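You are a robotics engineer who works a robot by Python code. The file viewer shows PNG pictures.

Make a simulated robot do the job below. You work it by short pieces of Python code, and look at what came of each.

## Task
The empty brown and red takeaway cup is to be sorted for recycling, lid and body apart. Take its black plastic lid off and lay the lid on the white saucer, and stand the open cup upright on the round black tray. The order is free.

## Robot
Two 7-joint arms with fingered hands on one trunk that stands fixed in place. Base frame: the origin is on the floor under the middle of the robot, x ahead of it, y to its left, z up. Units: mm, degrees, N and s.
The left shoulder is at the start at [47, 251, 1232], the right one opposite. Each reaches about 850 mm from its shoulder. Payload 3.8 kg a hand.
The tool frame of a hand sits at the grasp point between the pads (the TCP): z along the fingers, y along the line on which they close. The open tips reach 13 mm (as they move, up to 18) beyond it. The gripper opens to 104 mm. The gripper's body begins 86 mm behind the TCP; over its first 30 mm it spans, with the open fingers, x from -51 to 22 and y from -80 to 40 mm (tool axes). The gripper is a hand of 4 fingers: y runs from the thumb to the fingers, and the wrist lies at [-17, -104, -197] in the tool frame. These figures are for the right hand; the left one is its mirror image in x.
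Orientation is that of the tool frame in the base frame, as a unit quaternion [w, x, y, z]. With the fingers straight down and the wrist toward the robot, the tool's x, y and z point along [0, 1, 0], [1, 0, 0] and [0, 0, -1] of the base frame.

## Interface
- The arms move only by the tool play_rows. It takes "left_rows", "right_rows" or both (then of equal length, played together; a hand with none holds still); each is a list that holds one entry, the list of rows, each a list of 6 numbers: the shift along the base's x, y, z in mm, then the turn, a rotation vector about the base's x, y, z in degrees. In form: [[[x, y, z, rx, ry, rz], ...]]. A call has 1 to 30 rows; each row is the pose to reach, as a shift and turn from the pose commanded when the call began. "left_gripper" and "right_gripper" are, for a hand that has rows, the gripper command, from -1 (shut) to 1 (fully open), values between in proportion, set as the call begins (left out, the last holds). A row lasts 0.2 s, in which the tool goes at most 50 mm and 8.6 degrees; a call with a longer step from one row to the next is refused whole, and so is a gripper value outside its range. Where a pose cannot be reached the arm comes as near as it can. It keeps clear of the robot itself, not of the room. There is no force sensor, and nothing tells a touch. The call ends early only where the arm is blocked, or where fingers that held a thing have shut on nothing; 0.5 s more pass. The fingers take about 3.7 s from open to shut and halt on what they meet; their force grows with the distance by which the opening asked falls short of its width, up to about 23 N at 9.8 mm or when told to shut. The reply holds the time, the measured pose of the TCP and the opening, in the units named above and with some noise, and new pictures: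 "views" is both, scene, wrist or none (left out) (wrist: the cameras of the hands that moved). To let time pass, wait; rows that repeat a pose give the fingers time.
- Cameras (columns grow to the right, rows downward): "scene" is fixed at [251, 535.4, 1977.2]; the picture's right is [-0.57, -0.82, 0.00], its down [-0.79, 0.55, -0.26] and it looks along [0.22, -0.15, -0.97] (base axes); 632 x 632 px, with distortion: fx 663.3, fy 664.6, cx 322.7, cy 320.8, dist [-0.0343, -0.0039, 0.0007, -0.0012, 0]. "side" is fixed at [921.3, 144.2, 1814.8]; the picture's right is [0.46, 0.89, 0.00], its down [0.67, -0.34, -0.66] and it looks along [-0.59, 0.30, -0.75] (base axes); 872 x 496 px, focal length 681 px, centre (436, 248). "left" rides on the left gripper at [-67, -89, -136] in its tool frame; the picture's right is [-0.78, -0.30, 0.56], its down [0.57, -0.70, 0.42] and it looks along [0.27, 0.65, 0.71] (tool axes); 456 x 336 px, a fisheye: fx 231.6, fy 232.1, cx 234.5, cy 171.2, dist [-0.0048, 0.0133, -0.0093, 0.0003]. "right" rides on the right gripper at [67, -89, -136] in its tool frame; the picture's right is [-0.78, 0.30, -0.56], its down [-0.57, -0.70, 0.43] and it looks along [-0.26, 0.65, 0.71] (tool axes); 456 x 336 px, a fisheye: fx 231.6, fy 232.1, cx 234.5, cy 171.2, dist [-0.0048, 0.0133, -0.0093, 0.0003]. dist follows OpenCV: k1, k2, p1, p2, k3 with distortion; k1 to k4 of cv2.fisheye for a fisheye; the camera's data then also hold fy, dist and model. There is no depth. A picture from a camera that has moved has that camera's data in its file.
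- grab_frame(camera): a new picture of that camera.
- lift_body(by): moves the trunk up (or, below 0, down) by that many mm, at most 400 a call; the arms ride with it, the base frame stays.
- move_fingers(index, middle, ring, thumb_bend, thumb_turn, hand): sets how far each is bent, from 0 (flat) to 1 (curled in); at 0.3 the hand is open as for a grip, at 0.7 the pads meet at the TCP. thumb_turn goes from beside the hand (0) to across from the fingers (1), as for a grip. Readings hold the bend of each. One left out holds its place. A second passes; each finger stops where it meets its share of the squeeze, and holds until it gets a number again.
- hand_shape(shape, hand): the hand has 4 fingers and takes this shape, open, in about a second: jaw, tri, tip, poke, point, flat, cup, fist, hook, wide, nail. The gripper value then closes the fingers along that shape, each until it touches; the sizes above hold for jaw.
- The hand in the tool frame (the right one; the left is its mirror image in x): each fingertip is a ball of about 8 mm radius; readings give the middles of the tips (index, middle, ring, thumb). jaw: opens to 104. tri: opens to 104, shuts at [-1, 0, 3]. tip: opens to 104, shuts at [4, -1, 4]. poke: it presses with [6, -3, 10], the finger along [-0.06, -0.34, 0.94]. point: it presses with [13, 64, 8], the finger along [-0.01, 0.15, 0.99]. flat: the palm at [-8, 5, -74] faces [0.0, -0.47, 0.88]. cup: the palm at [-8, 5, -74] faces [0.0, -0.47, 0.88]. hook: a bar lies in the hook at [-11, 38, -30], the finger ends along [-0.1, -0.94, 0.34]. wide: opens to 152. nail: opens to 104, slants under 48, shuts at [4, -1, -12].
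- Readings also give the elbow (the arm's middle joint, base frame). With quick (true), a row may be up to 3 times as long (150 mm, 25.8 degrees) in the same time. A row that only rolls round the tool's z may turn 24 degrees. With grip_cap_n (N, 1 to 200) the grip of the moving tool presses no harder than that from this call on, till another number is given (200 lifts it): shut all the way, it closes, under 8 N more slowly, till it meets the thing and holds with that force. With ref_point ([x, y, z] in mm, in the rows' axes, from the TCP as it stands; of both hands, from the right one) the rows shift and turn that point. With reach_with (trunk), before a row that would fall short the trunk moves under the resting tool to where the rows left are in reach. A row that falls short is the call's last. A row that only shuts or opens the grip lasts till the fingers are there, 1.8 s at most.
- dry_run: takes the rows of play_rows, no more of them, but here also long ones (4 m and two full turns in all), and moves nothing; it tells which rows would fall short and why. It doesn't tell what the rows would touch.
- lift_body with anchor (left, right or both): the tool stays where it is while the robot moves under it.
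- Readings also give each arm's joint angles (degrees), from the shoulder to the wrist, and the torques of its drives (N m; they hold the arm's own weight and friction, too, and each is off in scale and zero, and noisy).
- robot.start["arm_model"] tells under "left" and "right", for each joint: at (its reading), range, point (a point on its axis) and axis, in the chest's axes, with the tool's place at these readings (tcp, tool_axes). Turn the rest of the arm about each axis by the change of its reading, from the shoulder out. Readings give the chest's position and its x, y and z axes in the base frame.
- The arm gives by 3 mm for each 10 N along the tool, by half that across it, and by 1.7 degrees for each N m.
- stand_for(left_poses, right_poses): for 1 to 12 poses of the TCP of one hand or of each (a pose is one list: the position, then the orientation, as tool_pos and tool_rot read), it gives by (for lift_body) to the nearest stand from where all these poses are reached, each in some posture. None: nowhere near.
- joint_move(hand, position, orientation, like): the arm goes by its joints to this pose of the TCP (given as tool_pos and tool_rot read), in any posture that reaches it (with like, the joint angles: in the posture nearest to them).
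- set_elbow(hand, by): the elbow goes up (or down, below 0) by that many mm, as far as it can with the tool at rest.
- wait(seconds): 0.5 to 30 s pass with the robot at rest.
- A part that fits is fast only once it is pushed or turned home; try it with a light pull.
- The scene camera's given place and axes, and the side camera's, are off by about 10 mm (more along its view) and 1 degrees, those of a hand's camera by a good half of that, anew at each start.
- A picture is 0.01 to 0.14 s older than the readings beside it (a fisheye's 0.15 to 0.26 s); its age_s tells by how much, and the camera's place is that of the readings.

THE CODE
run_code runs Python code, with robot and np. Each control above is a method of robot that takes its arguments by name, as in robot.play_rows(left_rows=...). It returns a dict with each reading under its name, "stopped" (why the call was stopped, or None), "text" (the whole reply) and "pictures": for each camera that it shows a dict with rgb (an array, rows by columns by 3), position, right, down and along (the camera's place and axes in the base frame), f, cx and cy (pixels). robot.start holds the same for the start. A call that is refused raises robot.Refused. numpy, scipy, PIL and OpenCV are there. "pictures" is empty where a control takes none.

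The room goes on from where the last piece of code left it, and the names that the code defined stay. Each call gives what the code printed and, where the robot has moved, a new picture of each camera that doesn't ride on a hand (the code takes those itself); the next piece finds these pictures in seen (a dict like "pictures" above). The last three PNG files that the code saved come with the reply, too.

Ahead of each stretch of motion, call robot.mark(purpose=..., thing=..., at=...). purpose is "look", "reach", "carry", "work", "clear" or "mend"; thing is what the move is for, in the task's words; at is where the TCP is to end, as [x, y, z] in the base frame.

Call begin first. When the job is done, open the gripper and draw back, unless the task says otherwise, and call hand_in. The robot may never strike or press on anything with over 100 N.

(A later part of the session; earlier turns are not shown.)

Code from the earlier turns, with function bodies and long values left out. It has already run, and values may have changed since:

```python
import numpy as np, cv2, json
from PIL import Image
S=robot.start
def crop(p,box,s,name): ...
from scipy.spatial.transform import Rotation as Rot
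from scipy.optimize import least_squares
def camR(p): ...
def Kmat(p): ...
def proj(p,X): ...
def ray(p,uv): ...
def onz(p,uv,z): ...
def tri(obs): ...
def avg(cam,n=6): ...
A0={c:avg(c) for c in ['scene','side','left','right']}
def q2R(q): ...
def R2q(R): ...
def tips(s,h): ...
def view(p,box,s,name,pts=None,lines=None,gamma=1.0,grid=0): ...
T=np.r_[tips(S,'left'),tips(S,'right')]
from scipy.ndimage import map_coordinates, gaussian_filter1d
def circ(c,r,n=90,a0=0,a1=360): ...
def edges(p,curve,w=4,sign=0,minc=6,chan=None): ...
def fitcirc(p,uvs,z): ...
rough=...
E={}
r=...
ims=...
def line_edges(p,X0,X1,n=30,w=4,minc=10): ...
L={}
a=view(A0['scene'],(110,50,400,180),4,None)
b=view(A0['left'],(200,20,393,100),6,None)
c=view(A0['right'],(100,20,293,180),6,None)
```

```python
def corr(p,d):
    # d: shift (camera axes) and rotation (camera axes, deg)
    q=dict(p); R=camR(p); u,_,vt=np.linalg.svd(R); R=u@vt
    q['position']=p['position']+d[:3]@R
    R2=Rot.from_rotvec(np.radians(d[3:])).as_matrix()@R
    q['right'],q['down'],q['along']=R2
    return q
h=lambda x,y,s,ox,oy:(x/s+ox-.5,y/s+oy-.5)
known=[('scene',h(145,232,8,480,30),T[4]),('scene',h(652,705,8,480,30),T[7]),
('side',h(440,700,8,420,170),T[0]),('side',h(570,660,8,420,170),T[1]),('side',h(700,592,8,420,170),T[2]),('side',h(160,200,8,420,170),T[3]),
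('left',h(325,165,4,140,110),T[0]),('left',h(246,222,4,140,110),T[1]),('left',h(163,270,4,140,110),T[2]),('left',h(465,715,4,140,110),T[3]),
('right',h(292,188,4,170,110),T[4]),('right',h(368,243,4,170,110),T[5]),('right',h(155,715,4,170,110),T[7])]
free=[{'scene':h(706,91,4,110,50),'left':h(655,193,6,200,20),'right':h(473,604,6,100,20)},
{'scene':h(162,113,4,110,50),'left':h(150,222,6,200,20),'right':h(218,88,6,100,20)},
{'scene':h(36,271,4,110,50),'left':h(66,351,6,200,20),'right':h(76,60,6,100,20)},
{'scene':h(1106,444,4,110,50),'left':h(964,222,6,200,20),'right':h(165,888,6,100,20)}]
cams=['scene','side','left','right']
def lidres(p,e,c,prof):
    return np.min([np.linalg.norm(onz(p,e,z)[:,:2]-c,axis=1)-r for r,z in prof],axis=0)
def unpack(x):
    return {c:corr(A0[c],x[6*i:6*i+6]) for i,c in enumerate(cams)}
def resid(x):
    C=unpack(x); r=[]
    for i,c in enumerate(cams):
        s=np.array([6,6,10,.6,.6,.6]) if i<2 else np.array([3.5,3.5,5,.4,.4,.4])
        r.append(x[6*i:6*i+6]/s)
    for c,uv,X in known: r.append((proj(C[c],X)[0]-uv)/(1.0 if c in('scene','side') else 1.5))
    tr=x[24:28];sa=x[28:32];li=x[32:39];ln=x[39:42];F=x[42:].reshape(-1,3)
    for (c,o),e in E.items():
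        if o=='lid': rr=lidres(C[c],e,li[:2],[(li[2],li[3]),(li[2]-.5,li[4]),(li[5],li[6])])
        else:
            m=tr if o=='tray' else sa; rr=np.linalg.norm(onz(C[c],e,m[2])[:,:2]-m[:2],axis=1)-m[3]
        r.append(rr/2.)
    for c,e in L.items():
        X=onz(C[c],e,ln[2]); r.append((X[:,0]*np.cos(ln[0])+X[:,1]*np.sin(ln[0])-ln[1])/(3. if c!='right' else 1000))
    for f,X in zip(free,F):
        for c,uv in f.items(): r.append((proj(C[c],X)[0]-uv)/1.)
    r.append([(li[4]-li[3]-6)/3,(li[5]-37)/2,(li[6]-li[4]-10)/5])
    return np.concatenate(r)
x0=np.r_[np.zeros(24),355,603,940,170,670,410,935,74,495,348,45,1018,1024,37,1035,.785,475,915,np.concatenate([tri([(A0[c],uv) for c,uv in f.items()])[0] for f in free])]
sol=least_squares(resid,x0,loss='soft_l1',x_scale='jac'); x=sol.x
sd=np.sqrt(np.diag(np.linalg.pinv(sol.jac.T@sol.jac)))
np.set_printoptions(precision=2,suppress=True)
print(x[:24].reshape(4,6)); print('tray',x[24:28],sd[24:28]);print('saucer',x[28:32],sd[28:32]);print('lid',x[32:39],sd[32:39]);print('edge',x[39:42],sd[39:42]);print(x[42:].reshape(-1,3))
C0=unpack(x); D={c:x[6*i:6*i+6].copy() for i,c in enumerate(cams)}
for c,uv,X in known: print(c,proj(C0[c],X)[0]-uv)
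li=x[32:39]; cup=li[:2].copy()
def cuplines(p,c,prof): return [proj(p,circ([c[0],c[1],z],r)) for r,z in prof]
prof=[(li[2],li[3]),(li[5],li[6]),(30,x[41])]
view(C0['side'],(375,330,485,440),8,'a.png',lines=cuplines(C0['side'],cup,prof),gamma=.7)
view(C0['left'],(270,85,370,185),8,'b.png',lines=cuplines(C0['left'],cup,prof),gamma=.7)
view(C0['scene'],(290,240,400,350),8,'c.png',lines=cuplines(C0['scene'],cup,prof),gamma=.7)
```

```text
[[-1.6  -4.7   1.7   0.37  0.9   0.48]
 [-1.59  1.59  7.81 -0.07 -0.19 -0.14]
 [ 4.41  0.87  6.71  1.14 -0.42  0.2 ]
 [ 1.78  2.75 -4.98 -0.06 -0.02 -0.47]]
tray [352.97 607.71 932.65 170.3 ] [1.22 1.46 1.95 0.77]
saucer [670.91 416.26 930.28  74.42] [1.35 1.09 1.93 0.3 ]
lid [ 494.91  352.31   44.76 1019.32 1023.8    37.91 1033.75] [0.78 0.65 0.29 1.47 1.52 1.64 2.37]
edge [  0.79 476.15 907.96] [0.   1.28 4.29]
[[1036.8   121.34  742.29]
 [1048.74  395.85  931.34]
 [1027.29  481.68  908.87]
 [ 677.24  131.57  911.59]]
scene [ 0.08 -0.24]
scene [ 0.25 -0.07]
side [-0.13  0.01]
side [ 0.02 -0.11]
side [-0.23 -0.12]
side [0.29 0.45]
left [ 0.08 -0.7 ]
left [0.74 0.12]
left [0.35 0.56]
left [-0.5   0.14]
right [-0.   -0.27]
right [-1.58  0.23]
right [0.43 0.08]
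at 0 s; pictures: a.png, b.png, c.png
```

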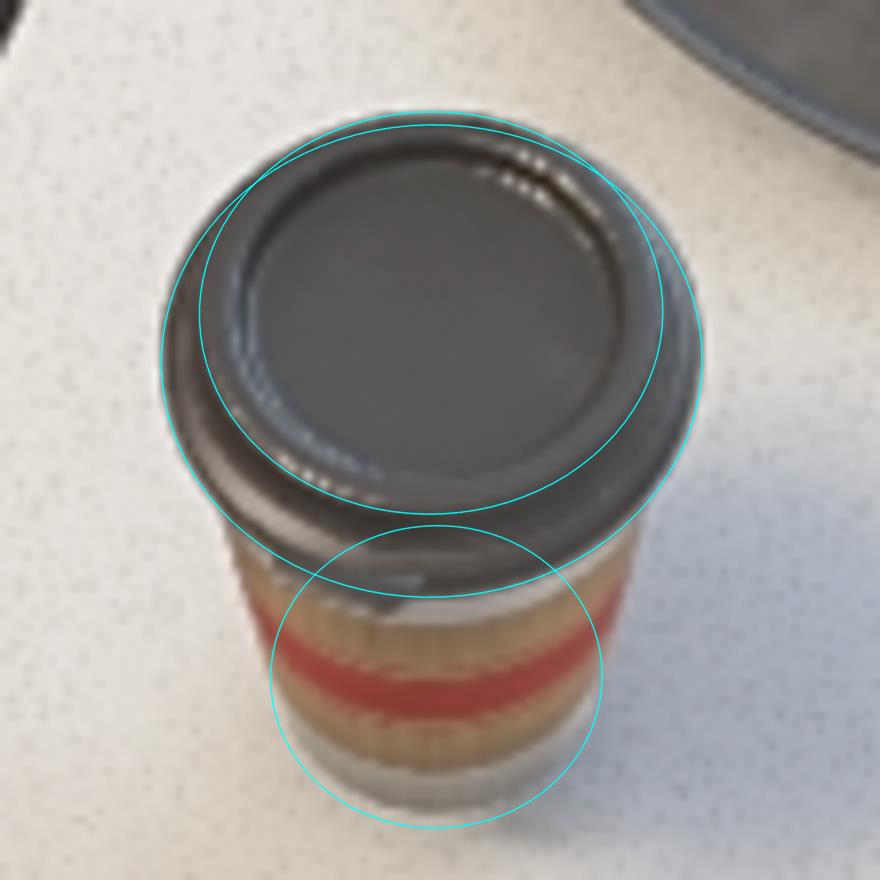

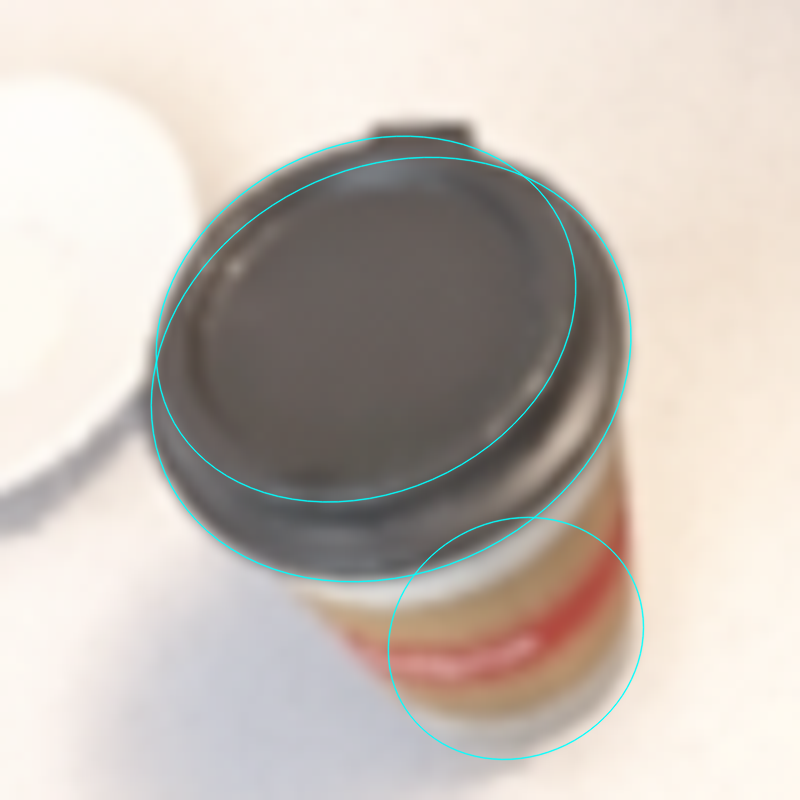

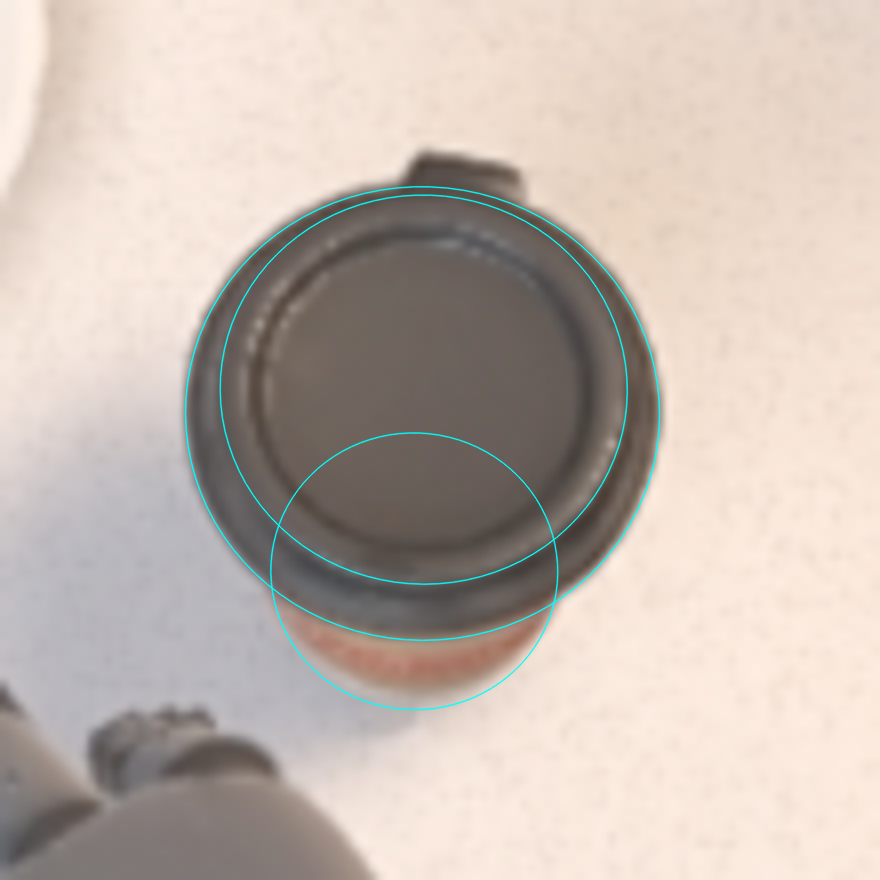

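```python
def Rdown(az,tilt=0):
    # fingers down, tool y at azimuth az
    a=np.radians(az); y=np.array([np.cos(a),np.sin(a),0]); z=np.array([0,0,-1.]); x=np.cross(y,z)
    R=np.c_[x,y,z]; return R@Rot.from_euler('x',-tilt,degrees=True).as_matrix()
def Rside(az,pitch,hand):
    a=np.radians(az);p=np.radians(pitch)
    z=np.array([np.cos(a)*np.cos(p),np.sin(a)*np.cos(p),-np.sin(p)]); up=np.array([np.cos(a)*np.sin(p),np.sin(a)*np.sin(p),np.cos(p)])
    x=up if hand=='right' else -up
    return np.c_[x,np.cross(z,x),z]
def pose(p,R): return [float(v) for v in list(p)+R2q(R)]
def sf(**k):
    try:
        r=robot.stand_for(**k); return r['text']
    except robot.Refused as e: return 'REF '+str(e)
print('R lid',sf(right_poses=[pose([495,352,1023],Rdown(53))]))
print('R saucer',sf(right_poses=[pose([671,416,930],Rdown(47))]))
print('L lid+saucer',sf(left_poses=[pose([495,352,1023],Rdown(10)),pose([671,416,930],Rdown(10))]))
for az in (75,90,105):
  for pit in (10,20):
    print(az,pit,'R cup',sf(right_poses=[pose([495,352,970],Rside(az,pit,'right'))]))
    for t in ([350,520],[340,550],[353,608]):
        print('    tray',t,sf(right_poses=[pose(t+[975],Rside(az,pit,'right'))]))
```

```text
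R lid by: None
R saucer by: None
L lid+saucer by: -200.0
75 10 R cup by: -200.0
    tray [350, 520] by: None
    tray [340, 550] by: None
    tray [353, 608] by: None
75 20 R cup by: -300.0
    tray [350, 520] by: None
    tray [340, 550] by: None
    tray [353, 608] by: None
90 10 R cup by: -200.0
    tray [350, 520] by: None
    tray [340, 550] by: None
    tray [353, 608] by: None
90 20 R cup by: -200.0
    tray [350, 520] by: None
    tray [340, 550] by: None
    tray [353, 608] by: None
105 10 R cup by: -300.0
    tray [350, 520] by: None
    tray [340, 550] by: None
    tray [353, 608] by: None
105 20 R cup by: -300.0
    tray [350, 520] by: None
    tray [340, 550] by: None
    tray [353, 608] by: None
at 0 s; pictures: scene, side
```

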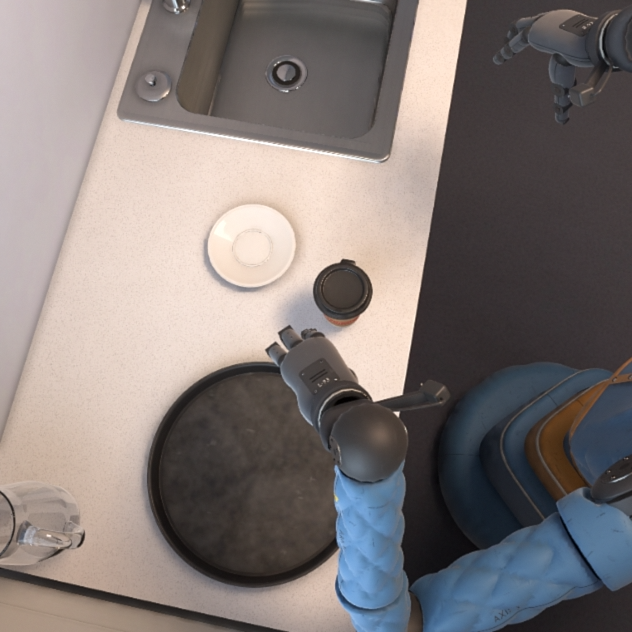

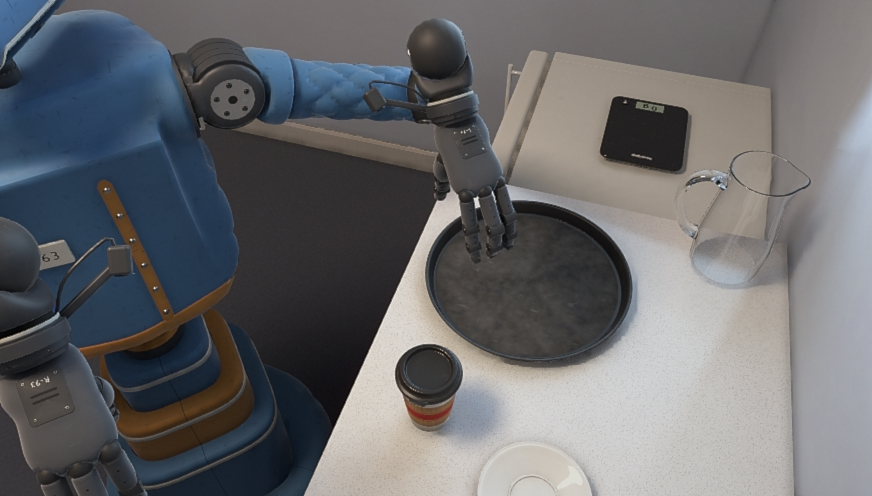

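```python
AM=S['arm_model']
def fk(hand,q,s=None):
    m=AM[hand]; R=np.eye(3); t=np.zeros(3); pts=[]
    for a,p0,q0,qq in zip(m['axis'],m['point'],m['at'],q):
        a=np.array(a);p0=np.array(p0); pts.append(R@p0+t)
        Ri=Rot.from_rotvec(a/np.linalg.norm(a)*np.radians(qq-q0)).as_matrix()
        t=R@(p0-Ri@p0)+t; R=R@Ri
    p=R@np.array(m['tcp'])+t; Rt=R@np.array(m['tool_axes']).T; pts=np.array(pts)
    if s is not None:
        Rc=np.array(s['chest axes']).T; pc=np.array(s['chest position'])
        return Rc@p+pc,Rc@Rt,pts@Rc.T+pc
    return p,Rt,pts
for hd in('left','right'):
    p,R,pts=fk(hd,S[hd+'_joint angles'],S); print(hd,p,'\n',pts)
    for e in (2,20,40):
        q=np.array(S[hd+'_joint angles']);q[3]=e; pts=fk(hd,q,S)[2]; print(e,np.linalg.norm(pts[5]-pts[1]))
Wr={'right':np.array([-17,-104,-197.]),'left':np.array([17,-104,-197.])}
sh={'right':np.array([47,-251,1232.]),'left':np.array([47,251,1232.])}
for az in (60,70,80,90):
  for pit in (0,10,20):
    R=Rside(az,pit,'right'); w=np.array([495,352,972])+R@Wr['right']
    print(az,pit,w,np.linalg.norm(w-sh['right']).round(),sf(right_poses=[pose([495,352,972],R)]))
for az in (-10,10,30,45):
  for tl in (0,10,20):
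    R=Rdown(az,tl); w=np.array([671,416,935])+R@Wr['left']
    print(az,tl,w,np.linalg.norm(w-sh['left']).round(),sf(left_poses=[pose([671,416,935],R)]),sf(left_poses=[pose([495,352,1023],R)]))
```

```text
left [ 376.36  459.51 1153.42] 
 [[  46.69  181.   1232.1 ]
 [  46.68  250.   1232.1 ]
 [  50.64  339.98 1196.75]
 [  82.12  556.15 1132.78]
 [ 152.13  548.33 1203.42]
 [ 271.59  476.08 1349.81]
 [ 304.8   476.14 1306.  ]]
2 620.9412358430483
20 620.8719878681115
40 602.9059799030817
right [ 543.36    5.41 1198.86] 
 [[  46.72 -182.2  1232.15]
 [  46.73 -251.3  1232.15]
 [ 133.98 -272.16 1268.4 ]
 [ 343.25 -292.13 1355.51]
 [ 391.71 -207.35 1375.63]
 [ 438.51  -11.38 1395.11]
 [ 471.66  -11.36 1351.33]]
2 620.9581369828586
20 620.8999384573482
40 602.946108057695
60 0 [306.43 233.39 955.  ] 615.0 by: None
60 10 [306.45 233.43 989.47] 601.0 by: None
60 20 [ 309.47  238.65 1023.4 ] 593.0 by: None
70 0 [329.89 202.45 955.  ] 602.0 by: -100.0
70 10 [329.91 202.49 989.47] 587.0 by: -100.0
70 20 [ 331.97  208.15 1023.4 ] 579.0 by: None
80 0 [358.37 176.05 955.  ] 597.0 by: -200.0
80 10 [358.38 176.09 989.47] 582.0 by: -200.0
80 20 [ 359.42  182.03 1023.4 ] 573.0 by: -200.0
90 0 [391. 155. 955.] 600.0 by: -200.0
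90 10 [391.   155.04 989.47] 585.0 by: -200.0
90 20 [ 391.    161.07 1023.4 ] 576.0 by: -200.0
-10 0 [ 571.53  450.8  1132.  ] 570.0 by: -300.0 by: 0.0
-10 10 [ 539.4   456.47 1110.95] 547.0 by: -200.0 by: 0.0
-10 20 [ 511.35  461.41 1084.55] 531.0 by: -100.0 by: 0.0
10 0 [ 565.63  414.68 1132.  ] 553.0 by: -200.0 by: 0.0
10 10 [ 533.49  409.02 1110.95] 526.0 by: -100.0 by: 0.0
10 20 [ 505.45  404.07 1084.55] 505.0 by: -100.0 by: 0.0
30 0 [ 572.43  378.72 1132.  ] 550.0 by: -200.0 by: 0.0
30 10 [ 544.18  362.41 1110.95] 524.0 by: -100.0 by: 0.0
30 20 [ 519.51  348.17 1084.55] 504.0 by: -100.0 by: 0.0
45 0 [ 585.44  354.48 1132.  ] 557.0 by: -200.0 by: 0.0
45 10 [ 562.37  331.41 1110.95] 535.0 by: -100.0 by: 0.0
45 20 [ 542.23  311.27 1084.55] 520.0 by: -100.0 by: 0.0
at 0 s; pictures: scene, side
```

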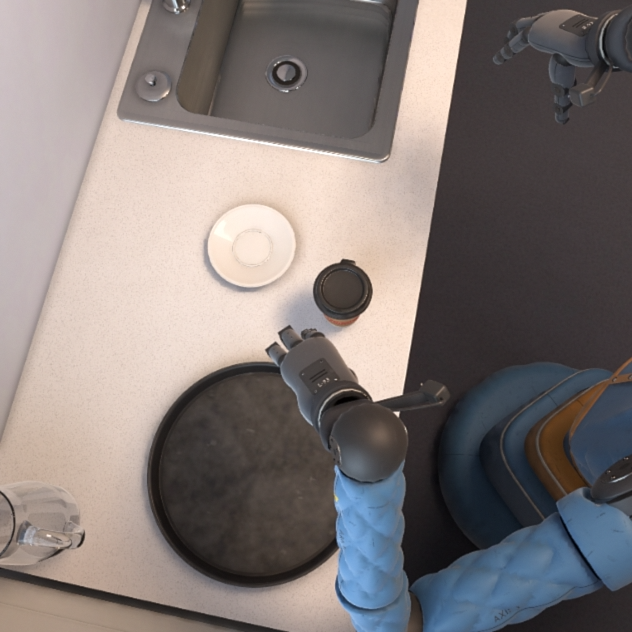

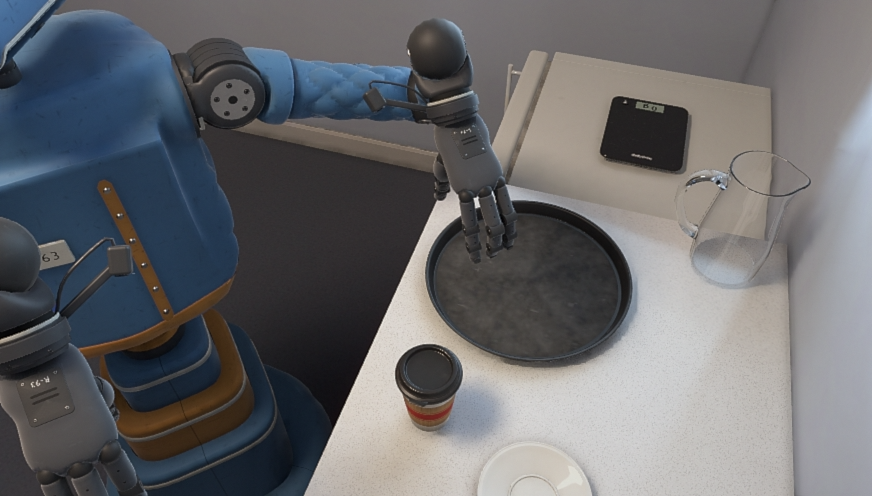

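```python
cur={h_:(np.array(S[h_+'_tool_pos'],float),q2R(S[h_+'_tool_rot'])) for h_ in('left','right')}
def row(hand,p,R,base=None):
    p0,R0=base or cur[hand]
    return [float(v) for v in np.r_[np.array(p)-p0,Rot.from_matrix(R@R0.T).as_rotvec(degrees=True)]]
def dr(**k):
    try: return robot.dry_run(**k)['text']
    except robot.Refused as e: return 'REF '+str(e)
for az in (80,90,100,110):
  for pit in (0,10,20):
    R=Rside(az,pit,'right'); p=np.array([495,352,972.])
    print(az,pit,dr(right_rows=[[row('right',p-R[:,2]*90,R),row('right',p,R)]]))
for az,tl in ((10,0),(30,0),(10,10)):
    R=Rdown(az,tl)
    print(az,tl,dr(left_rows=[[row('left',[495,352,1080],R),row('left',[495,352,1023],R),row('left',[495,352,1080],R),row('left',[671,416,1050],R),row('left',[671,416,935],R)]]))
```

```text
80 0 right hand would fall short: row 1, 2 (row 1: joint 5 at its end (1 is at the shoulder); short by 127.0 mm and 34.0 degrees; the last pose is in reach with the trunk moved by -50.0 mm; with reach_with the robot looks for a place from which the rows are in reach)
right fingertips at the last pose, as now bent (base frame): [[552.0, 343.0, 986.0], [553.0, 344.0, 963.0], [552.0, 341.0, 939.0], [435.0, 362.0, 974.0]]
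80 10 right hand would fall short: row 1, 2 (row 1: joint 5 at its end (1 is at the shoulder); short by 98.0 mm and 23.0 degrees; another posture of the arm reaches the last pose; with reach_with the robot looks for a place from which the rows are in reach)
right fingertips at the last pose, as now bent (base frame): [[553.0, 345.0, 985.0], [553.0, 342.0, 962.0], [551.0, 335.0, 939.0], [435.0, 362.0, 974.0]]
80 20 right hand would fall short: row 1, 2 (row 1: joint 5 at its end (1 is at the shoulder); short by 58.0 mm and 13.0 degrees; another posture of the arm reaches the last pose; with reach_with the robot looks for a place from which the rows are in reach)
right fingertips at the last pose, as now bent (base frame): [[553.0, 347.0, 984.0], [553.0, 340.0, 962.0], [550.0, 329.0, 941.0], [435.0, 362.0, 973.0]]
90 0 right hand would fall short: row 2 (row 2: the arm would meet the robot's body; short by 89.0 mm and 0.0 degrees; another posture of the arm reaches the last pose; with reach_with the robot looks for a place from which the rows are in reach)
right fingertips at the last pose, as now bent (base frame): [[553.0, 354.0, 986.0], [554.0, 355.0, 963.0], [553.0, 351.0, 939.0], [434.0, 352.0, 974.0]]
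90 10 right hand would fall short: row 1, 2 (row 1: joint 5 at its end (1 is at the shoulder); short by 73.0 mm and 17.0 degrees; another posture of the arm reaches the last pose; with reach_with the robot looks for a place from which the rows are in reach)
right fingertips at the last pose, as now bent (base frame): [[553.0, 356.0, 985.0], [554.0, 353.0, 962.0], [553.0, 345.0, 939.0], [434.0, 352.0, 974.0]]
90 20 right hand would fall short: row 1, 2 (row 1: joint 5 at its end (1 is at the shoulder); short by 46.0 mm and 10.0 degrees; another posture of the arm reaches the last pose; with reach_with the robot looks for a place from which the rows are in reach)
right fingertips at the last pose, as now bent (base frame): [[553.0, 358.0, 984.0], [554.0, 351.0, 962.0], [553.0, 339.0, 941.0], [434.0, 352.0, 973.0]]
100 0 every row is in reach
right fingertips at the last pose, as now bent (base frame): [[551.0, 364.0, 986.0], [552.0, 365.0, 963.0], [552.0, 361.0, 939.0], [434.0, 341.0, 974.0]]
100 10 every row is in reach
right fingertips at the last pose, as now bent (base frame): [[551.0, 366.0, 985.0], [552.0, 363.0, 962.0], [553.0, 355.0, 939.0], [434.0, 341.0, 974.0]]
100 20 every row is in reach
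right fingertips at the last pose, as now bent (base frame): [[550.0, 368.0, 984.0], [553.0, 361.0, 962.0], [554.0, 349.0, 941.0], [434.0, 341.0, 973.0]]
110 0 right hand would fall short: row 2 (row 2: joint 2 at its end (1 is at the shoulder); short by 23.0 mm and 0.0 degrees; the last pose is in reach with the trunk moved by -100.0 mm; with reach_with the robot looks for a place from which the rows are in reach)
right fingertips at the last pose, as now bent (base frame): [[548.0, 374.0, 986.0], [549.0, 375.0, 963.0], [549.0, 371.0, 939.0], [437.0, 331.0, 974.0]]
110 10 every row is in reach
right fingertips at the last pose, as now bent (base frame): [[547.0, 376.0, 985.0], [549.0, 373.0, 962.0], [551.0, 365.0, 939.0], [437.0, 331.0, 974.0]]
110 20 every row is in reach
right fingertips at the last pose, as now bent (base frame): [[547.0, 377.0, 984.0], [550.0, 371.0, 962.0], [553.0, 360.0, 941.0], [437.0, 331.0, 973.0]]
10 0 every row is in reach
left fingertips at the last pose, as now bent (base frame): [[730.0, 415.0, 933.0], [727.0, 438.0, 932.0], [723.0, 461.0, 936.0], [611.0, 406.0, 935.0]]
30 0 every row is in reach
left fingertips at the last pose, as now bent (base frame): [[727.0, 436.0, 933.0], [716.0, 456.0, 932.0], [704.0, 477.0, 936.0], [618.0, 387.0, 935.0]]
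10 10 every row is in reach
left fingertips at the last pose, as now bent (base frame): [[730.0, 415.0, 944.0], [727.0, 438.0, 943.0], [722.0, 461.0, 947.0], [612.0, 406.0, 925.0]]
at 0 s; pictures: scene, side
```

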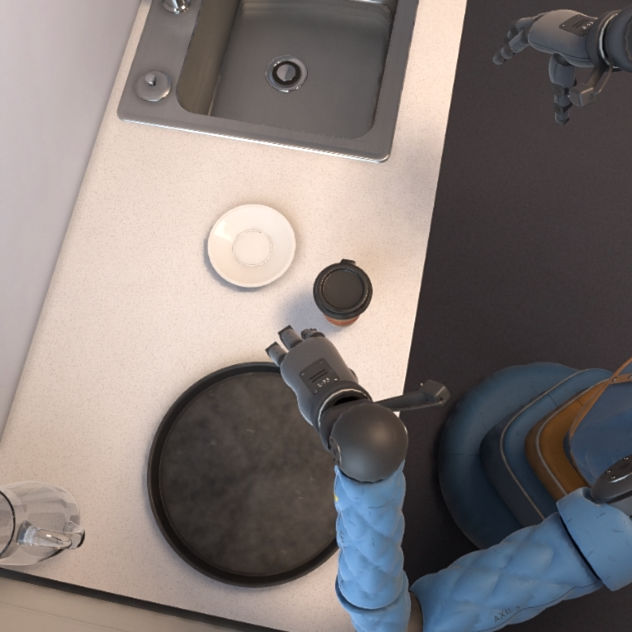

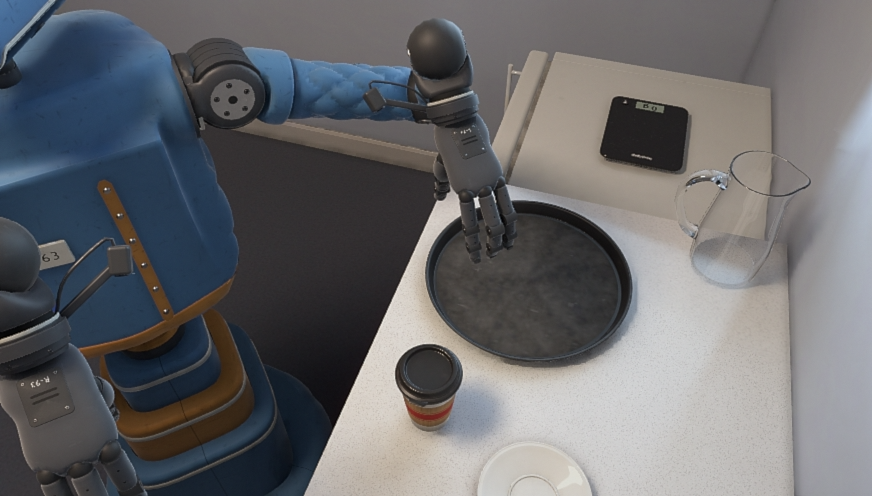

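```python
from scipy.spatial.transform import Slerp
from math import comb
def bez(pts,u):
    pts=np.array(pts,float);n=len(pts)-1
    return sum(comb(n,i)*u**i*(1-u)**(n-i)*pts[i] for i in range(n+1))
def ease(t): return t*t*(3-2*t)*0.75+0.25*t
def path(hand,ctrl,R1,n,rot_end=1.0,rot_start=0.0):
    p0,R0=cur[hand]; pts=[p0]+list(ctrl)
    us=np.linspace(0,1,300); Pp=np.array([bez(pts,u) for u in us]); s=np.r_[0,np.cumsum(np.linalg.norm(np.diff(Pp,axis=0),axis=1))]
    s=s/s[-1] if s[-1]>1e-6 else us
    sl=Slerp([0,1],Rot.from_matrix([R0,R1])); out=[]
    for i in range(1,n+1):
        t=i/n; u=np.interp(ease(t),s,us)
        out.append((bez(pts,u),sl(ease(np.clip((t-rot_start)/(rot_end-rot_start),0,1))).as_matrix()))
    return out
def rows(hand,ps): return [[row(hand,p,R) for p,R in ps]]
def steps(hand,ps):
    q=[cur[hand]]+ps
    return max(np.linalg.norm(a[0]-b[0]) for a,b in zip(q,q[1:])),max(np.degrees(Rot.from_matrix(a[1]@b[1].T).magnitude()) for a,b in zip(q,q[1:]))
last=None
def play(left=None,right=None,**k):
    global last
    a={}
    if left: a['left_rows']=rows('left',left)
    if right: a['right_rows']=rows('right',right)
    r=robot.play_rows(**a,**k); last=r
    if left: cur['left']=left[-1]
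    if right: cur['right']=right[-1]
    print(r['text']); print('stopped',r['stopped'])
    for hd in('left','right'):
        print(hd,'err',np.array(r[hd+'_tool_pos'])-cur[hd][0],Rot.from_matrix(q2R(r[hd+'_tool_rot'])@cur[hd][1].T).as_rotvec(degrees=True))
    return r
for uvs in [((420,152),(390,612),(372,123)),((520,170),(275,580),(470,122))]:
    X,e=tri([(C0['scene'],h(*uvs[0],8,290,240)),(C0['side'],h(*uvs[1],8,375,330)),(C0['left'],h(*uvs[2],8,270,85))])
    d=X[:2]-cup; print('tab',X,np.array(e),np.linalg.norm(d),np.degrees(np.arctan2(d[1],d[0])))
RR=Rside(100,10,'right'); gR=np.r_[cup,966.]-RR[:,2]*3
preR=gR-RR[:,2]*75
RL=Rdown(12)
lidc=np.r_[cup,1021.]
preL=lidc-RL[:,0]*5+[0,0,60]
pr=path('right',[preR-RR[:,2]*110+[0,0,20],preR],RR,16,rot_end=.92); pl=path('left',[preL+[0,0,50],preL],RL,16)
print(steps('right',pr),steps('left',pl),preR,preL)
print(dr(right_rows=rows('right',pr+[(gR,RR),(gR,RR)]),left_rows=rows('left',pl+[(preL,RL),(preL-[0,0,56],RL)])))
prof=[(28,909),(35,962),(41.5,1016)]
view(C0['side'],(375,330,485,440),8,'a.png',lines=cuplines(C0['side'],cup,prof),gamma=.8)
```

```text
tab [ 536.57  324.32 1024.18] [0.27 0.47 0.46] 50.191269836169575 -33.900323031004525
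tab [ 522.91  310.55 1023.71] [0.19 0.39 0.34] 50.28295351287827 -56.16201683230036
(np.float64(29.969871052477764), np.float64(7.516382742002979)) (np.float64(15.984931179486292), np.float64(1.0199725267375312)) [508.25 276.66 979.54] [ 495.95  347.42 1081.  ]
every row is in reach
left fingertips at the last pose, as now bent (base frame): [[555.0, 348.0, 1023.0], [551.0, 371.0, 1022.0], [546.0, 395.0, 1026.0], [436.0, 336.0, 1025.0]]
right fingertips at the last pose, as now bent (base frame): [[551.0, 363.0, 980.0], [553.0, 361.0, 957.0], [553.0, 352.0, 934.0], [435.0, 339.0, 968.0]]
at 0 s; pictures: scene, side, a.png
```

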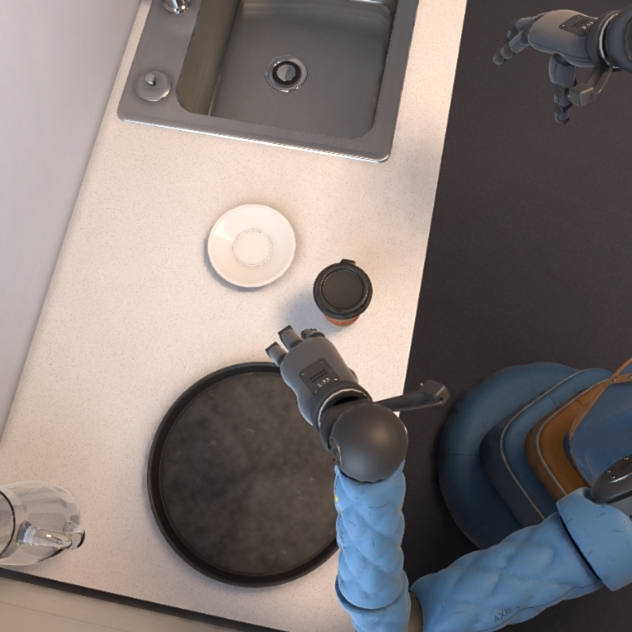

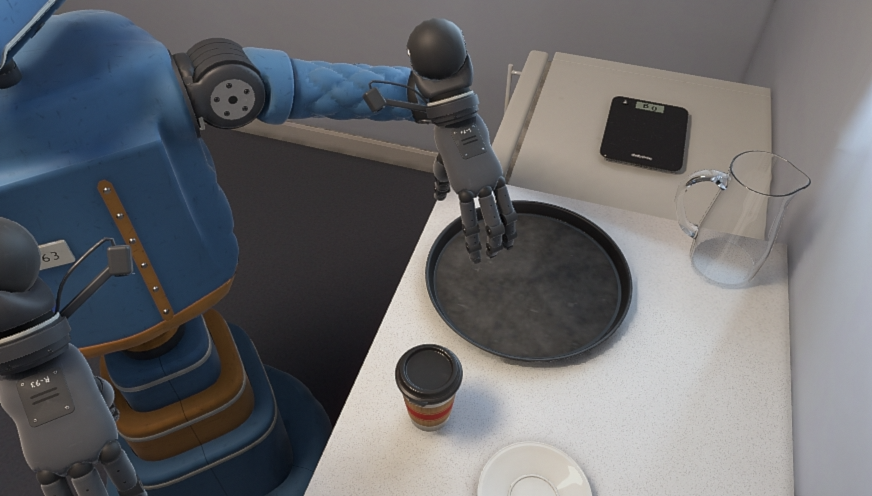

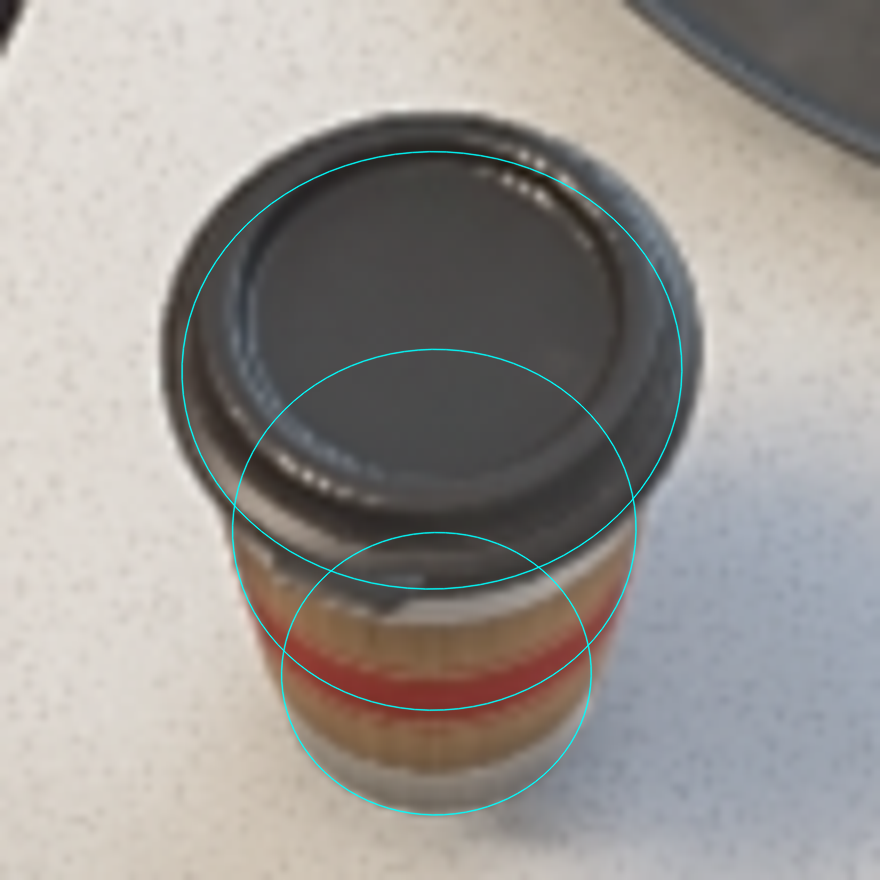

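```python
robot.mark(purpose='reach',thing='takeaway cup',at=[float(v) for v in gR])
r=play(left=pl,right=pr)
def shot(c,n=4): return corr(avg(c,n),D[c])
A1={c:avg(c,4) for c in cams}; S1=r
C1={c:corr(A1[c],D[c]) for c in cams}
prof=[(28,909),(44.8,1019),(44.5,1024),(37,1033)]
for c,n in (('left','a.png'),('right','b.png')):
    view(C1[c],(100,30,380,310),4,n,proj(C1[c],tips(r,c)),lines=cuplines(C1[c],cup,prof),gamma=.7)
```

```text
time: 3.8
left_tool_pos: [496.0, 349.3, 1079.4]
left_tool_rot: [0.0, 0.631, 0.776, 0.0]
left_grip_width: 103.9
left_shape: jaw
left_bend: [0.3, 0.3, 0.3, 0.3, 0.98]
left_fingertips: [[-12.6, 59.1, 2.9], [11.0, 60.3, 4.2], [34.6, 60.3, -0.1], [-0.3, -59.4, 1.1]]
left_joint angles: [-24.5, 124.5, 23.0, 121.5, 72.5, -50.3, 75.5]
left_joint torques: [11.1, 7.11, 7.76, -5.12, -0.32, 0.5, -0.08]
left_elbow: [160.9, 509.8, 1388.7]
right_tool_pos: [508.6, 275.2, 978.5]
right_tool_rot: [-0.493, 0.492, 0.586, 0.415]
right_grip_width: 103.8
right_shape: jaw
right_bend: [0.3, 0.3, 0.3, 0.3, 0.98]
right_fingertips: [[12.0, 59.8, 2.6], [-10.7, 60.1, 3.9], [-35.0, 59.7, 0.1], [-0.7, -60.8, 1.6]]
right_joint angles: [52.1, -4.6, -72.5, 66.3, -153.3, 6.9, -78.8]
right_joint torques: [15.1, -5.7, 4.92, 5.18, -0.27, -0.89, -0.08]
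right_elbow: [290.2, -195.7, 1025.0]
left joints allow a turn about the tool's z of: [210.0, -120.0]
right joints allow a turn about the tool's z of: [100.0, -50.0]
trunk travel left (down, up): [-383.0, 373.0]
chest position: [30.5, 1.3, 1232.8]
chest axes: [[0.9972, -0.0001, -0.0747], [0.0, 1.0, -0.0015], [0.0747, 0.0015, 0.9972]]
stopped None
left err [ 0.05  1.88 -1.6 ] [-0.    0.   -0.23]
right err [ 0.35 -1.46 -1.04] [ 0.22 -0.04 -0.09]
at 4 s; pictures: scene, side, a.png, b.png
```

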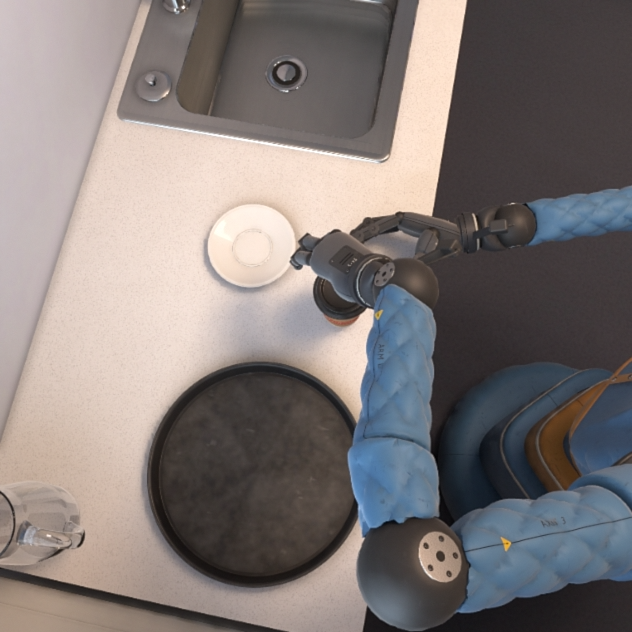

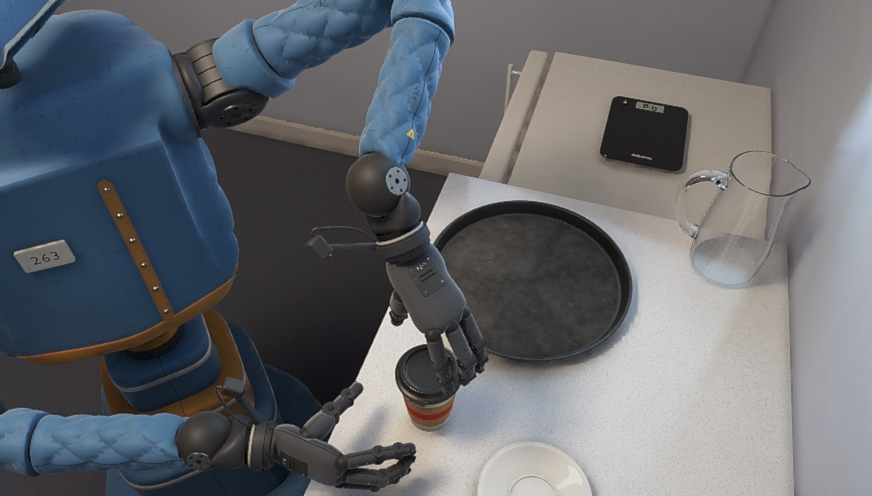

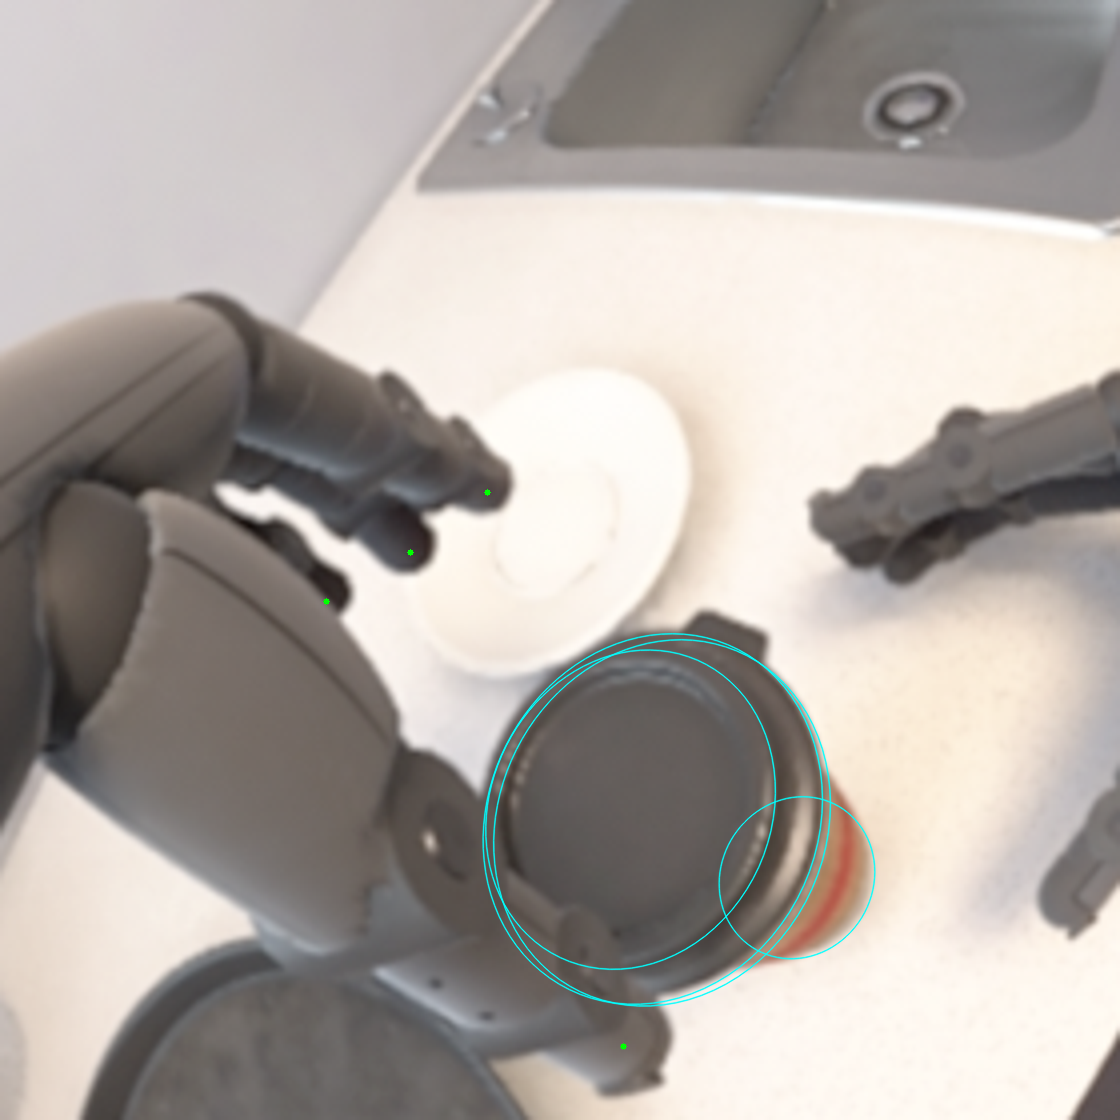

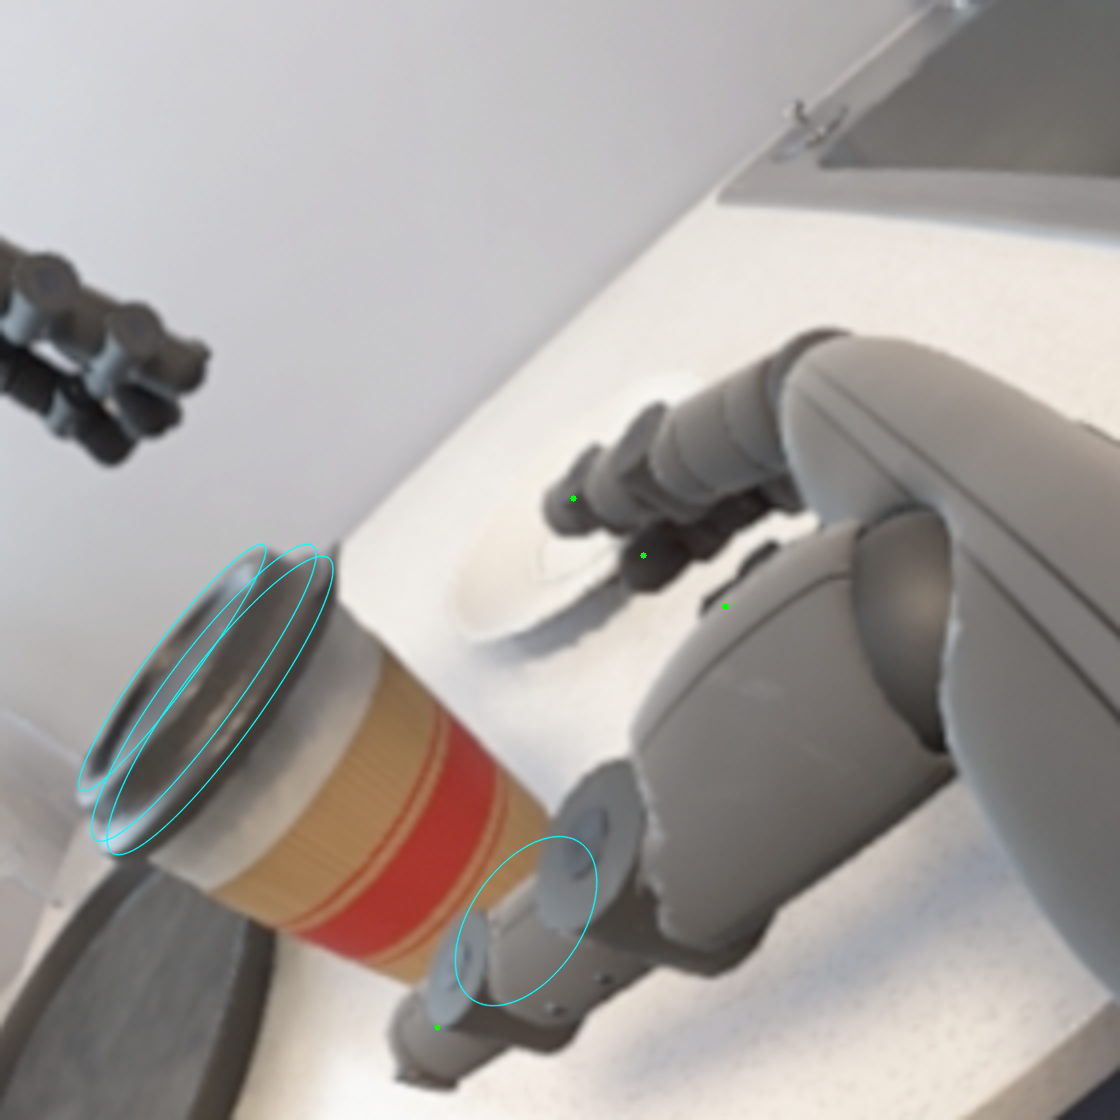

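```python
robot.mark(purpose='reach',thing='takeaway cup',at=[float(v) for v in gR])
r=play(right=path('right',[gR],RR,5))
if r['stopped'] is None and np.linalg.norm(np.array(r['right_tool_pos'])-gR)<4:
    r=play(right=[cur['right']],right_gripper=-1,grip_cap_n=14)
A2={c:avg(c,4) for c in cams}; S2=r
C2={c:corr(A2[c],D[c]) for c in cams}
for c,n in (('left','a.png'),('right','b.png')):
    view(C2[c],(100,30,380,310),4,n,proj(C2[c],np.r_[tips(r,'left'),tips(r,'right')]),lines=cuplines(C2[c],cup,prof),gamma=.7)
view(C2['side'],(360,310,500,450),7,'c.png',proj(C2['side'],np.r_[tips(r,'left'),tips(r,'right')]),lines=cuplines(C2['side'],cup,prof),gamma=.7)
```

```text
time: 6.1
left_tool_pos: [496.2, 350.6, 1082.7]
left_tool_rot: [0.0, 0.631, 0.776, -0.001]
left_grip_width: 103.9
left_shape: jaw
left_bend: [0.3, 0.3, 0.3, 0.3, 0.98]
left_fingertips: [[-12.6, 59.1, 2.9], [11.0, 60.3, 4.2], [34.6, 60.3, -0.1], [-0.3, -59.4, 1.1]]
left_joint angles: [-24.5, 124.6, 23.1, 121.3, 72.6, -50.3, 75.4]
left_joint torques: [11.12, 7.12, 7.58, -4.71, -0.43, 0.46, -0.03]
left_elbow: [161.9, 510.2, 1387.2]
right_tool_pos: [494.4, 349.3, 966.3]
right_tool_rot: [-0.492, 0.492, 0.586, 0.415]
right_grip_width: 103.8
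right_shape: jaw
right_bend: [0.3, 0.3, 0.3, 0.3, 0.98]
right_fingertips: [[12.0, 59.8, 2.6], [-10.7, 60.1, 3.9], [-35.0, 59.7, 0.1], [-0.7, -60.8, 1.6]]
right_joint angles: [51.9, -19.3, -72.0, 47.5, -154.8, 1.7, -81.5]
right_joint torques: [14.33, -8.18, 3.56, 5.69, -0.11, -1.02, -0.06]
right_elbow: [274.0, -119.5, 1040.1]
right joints allow a turn about the tool's z of: [10.0, -20.0]
trunk travel left (down, up): [-383.0, 373.0]
chest position: [30.5, 1.7, 1232.8]
chest axes: [[0.9972, -0.0001, -0.0747], [0.0, 1.0, -0.0019], [0.0747, 0.0019, 0.9972]]
stopped None
left err [0.25 3.18 1.7 ] [-0.09  0.07 -0.23]
right err [-1.02 -0.1  -0.22] [ 0.16 -0.1  -0.14]
time: 8.3
left_tool_pos: [496.2, 350.6, 1082.7]
left_tool_rot: [0.0, 0.631, 0.776, -0.001]
left_grip_width: 103.9
left_shape: jaw
left_bend: [0.3, 0.3, 0.3, 0.3, 0.98]
left_fingertips: [[-12.6, 59.1, 2.9], [11.0, 60.3, 4.2], [34.6, 60.3, -0.1], [-0.3, -59.4, 1.1]]
left_joint angles: [-24.5, 124.6, 23.1, 121.3, 72.6, -50.3, 75.4]
left_joint torques: [11.18, 7.13, 7.57, -4.64, -0.42, 0.43, -0.01]
left_elbow: [161.9, 510.2, 1387.2]
right_tool_pos: [494.6, 349.2, 966.3]
right_tool_rot: [-0.492, 0.492, 0.586, 0.415]
right_grip_width: 62.2
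right_shape: jaw
right_bend: [0.44, 0.46, 0.48, 0.47, 1.0]
right_fingertips: [[10.9, 40.8, 3.5], [-11.0, 38.8, 3.8], [-33.8, 35.5, -0.1], [0.2, -37.7, 3.1]]
right_joint angles: [52.0, -19.3, -72.1, 47.4, -154.8, 1.7, -81.4]
right_joint torques: [14.77, -8.78, 3.52, 5.64, -0.19, -0.99, -0.08]
right_elbow: [274.0, -119.5, 1040.1]
right joints allow a turn about the tool's z of: [60.0, -10.0]
trunk travel left (down, up): [-383.0, 373.0]
chest position: [30.5, 1.7, 1232.8]
chest axes: [[0.9972, -0.0001, -0.0747], [0.0, 1.0, -0.0019], [0.0747, 0.0019, 0.9972]]
stopped None
left err [0.25 3.18 1.7 ] [-0.09  0.07 -0.23]
right err [-0.82 -0.2  -0.22] [ 0.16 -0.1  -0.14]
at 8 s; pictures: scene, side, a.png, b.png, c.png
```

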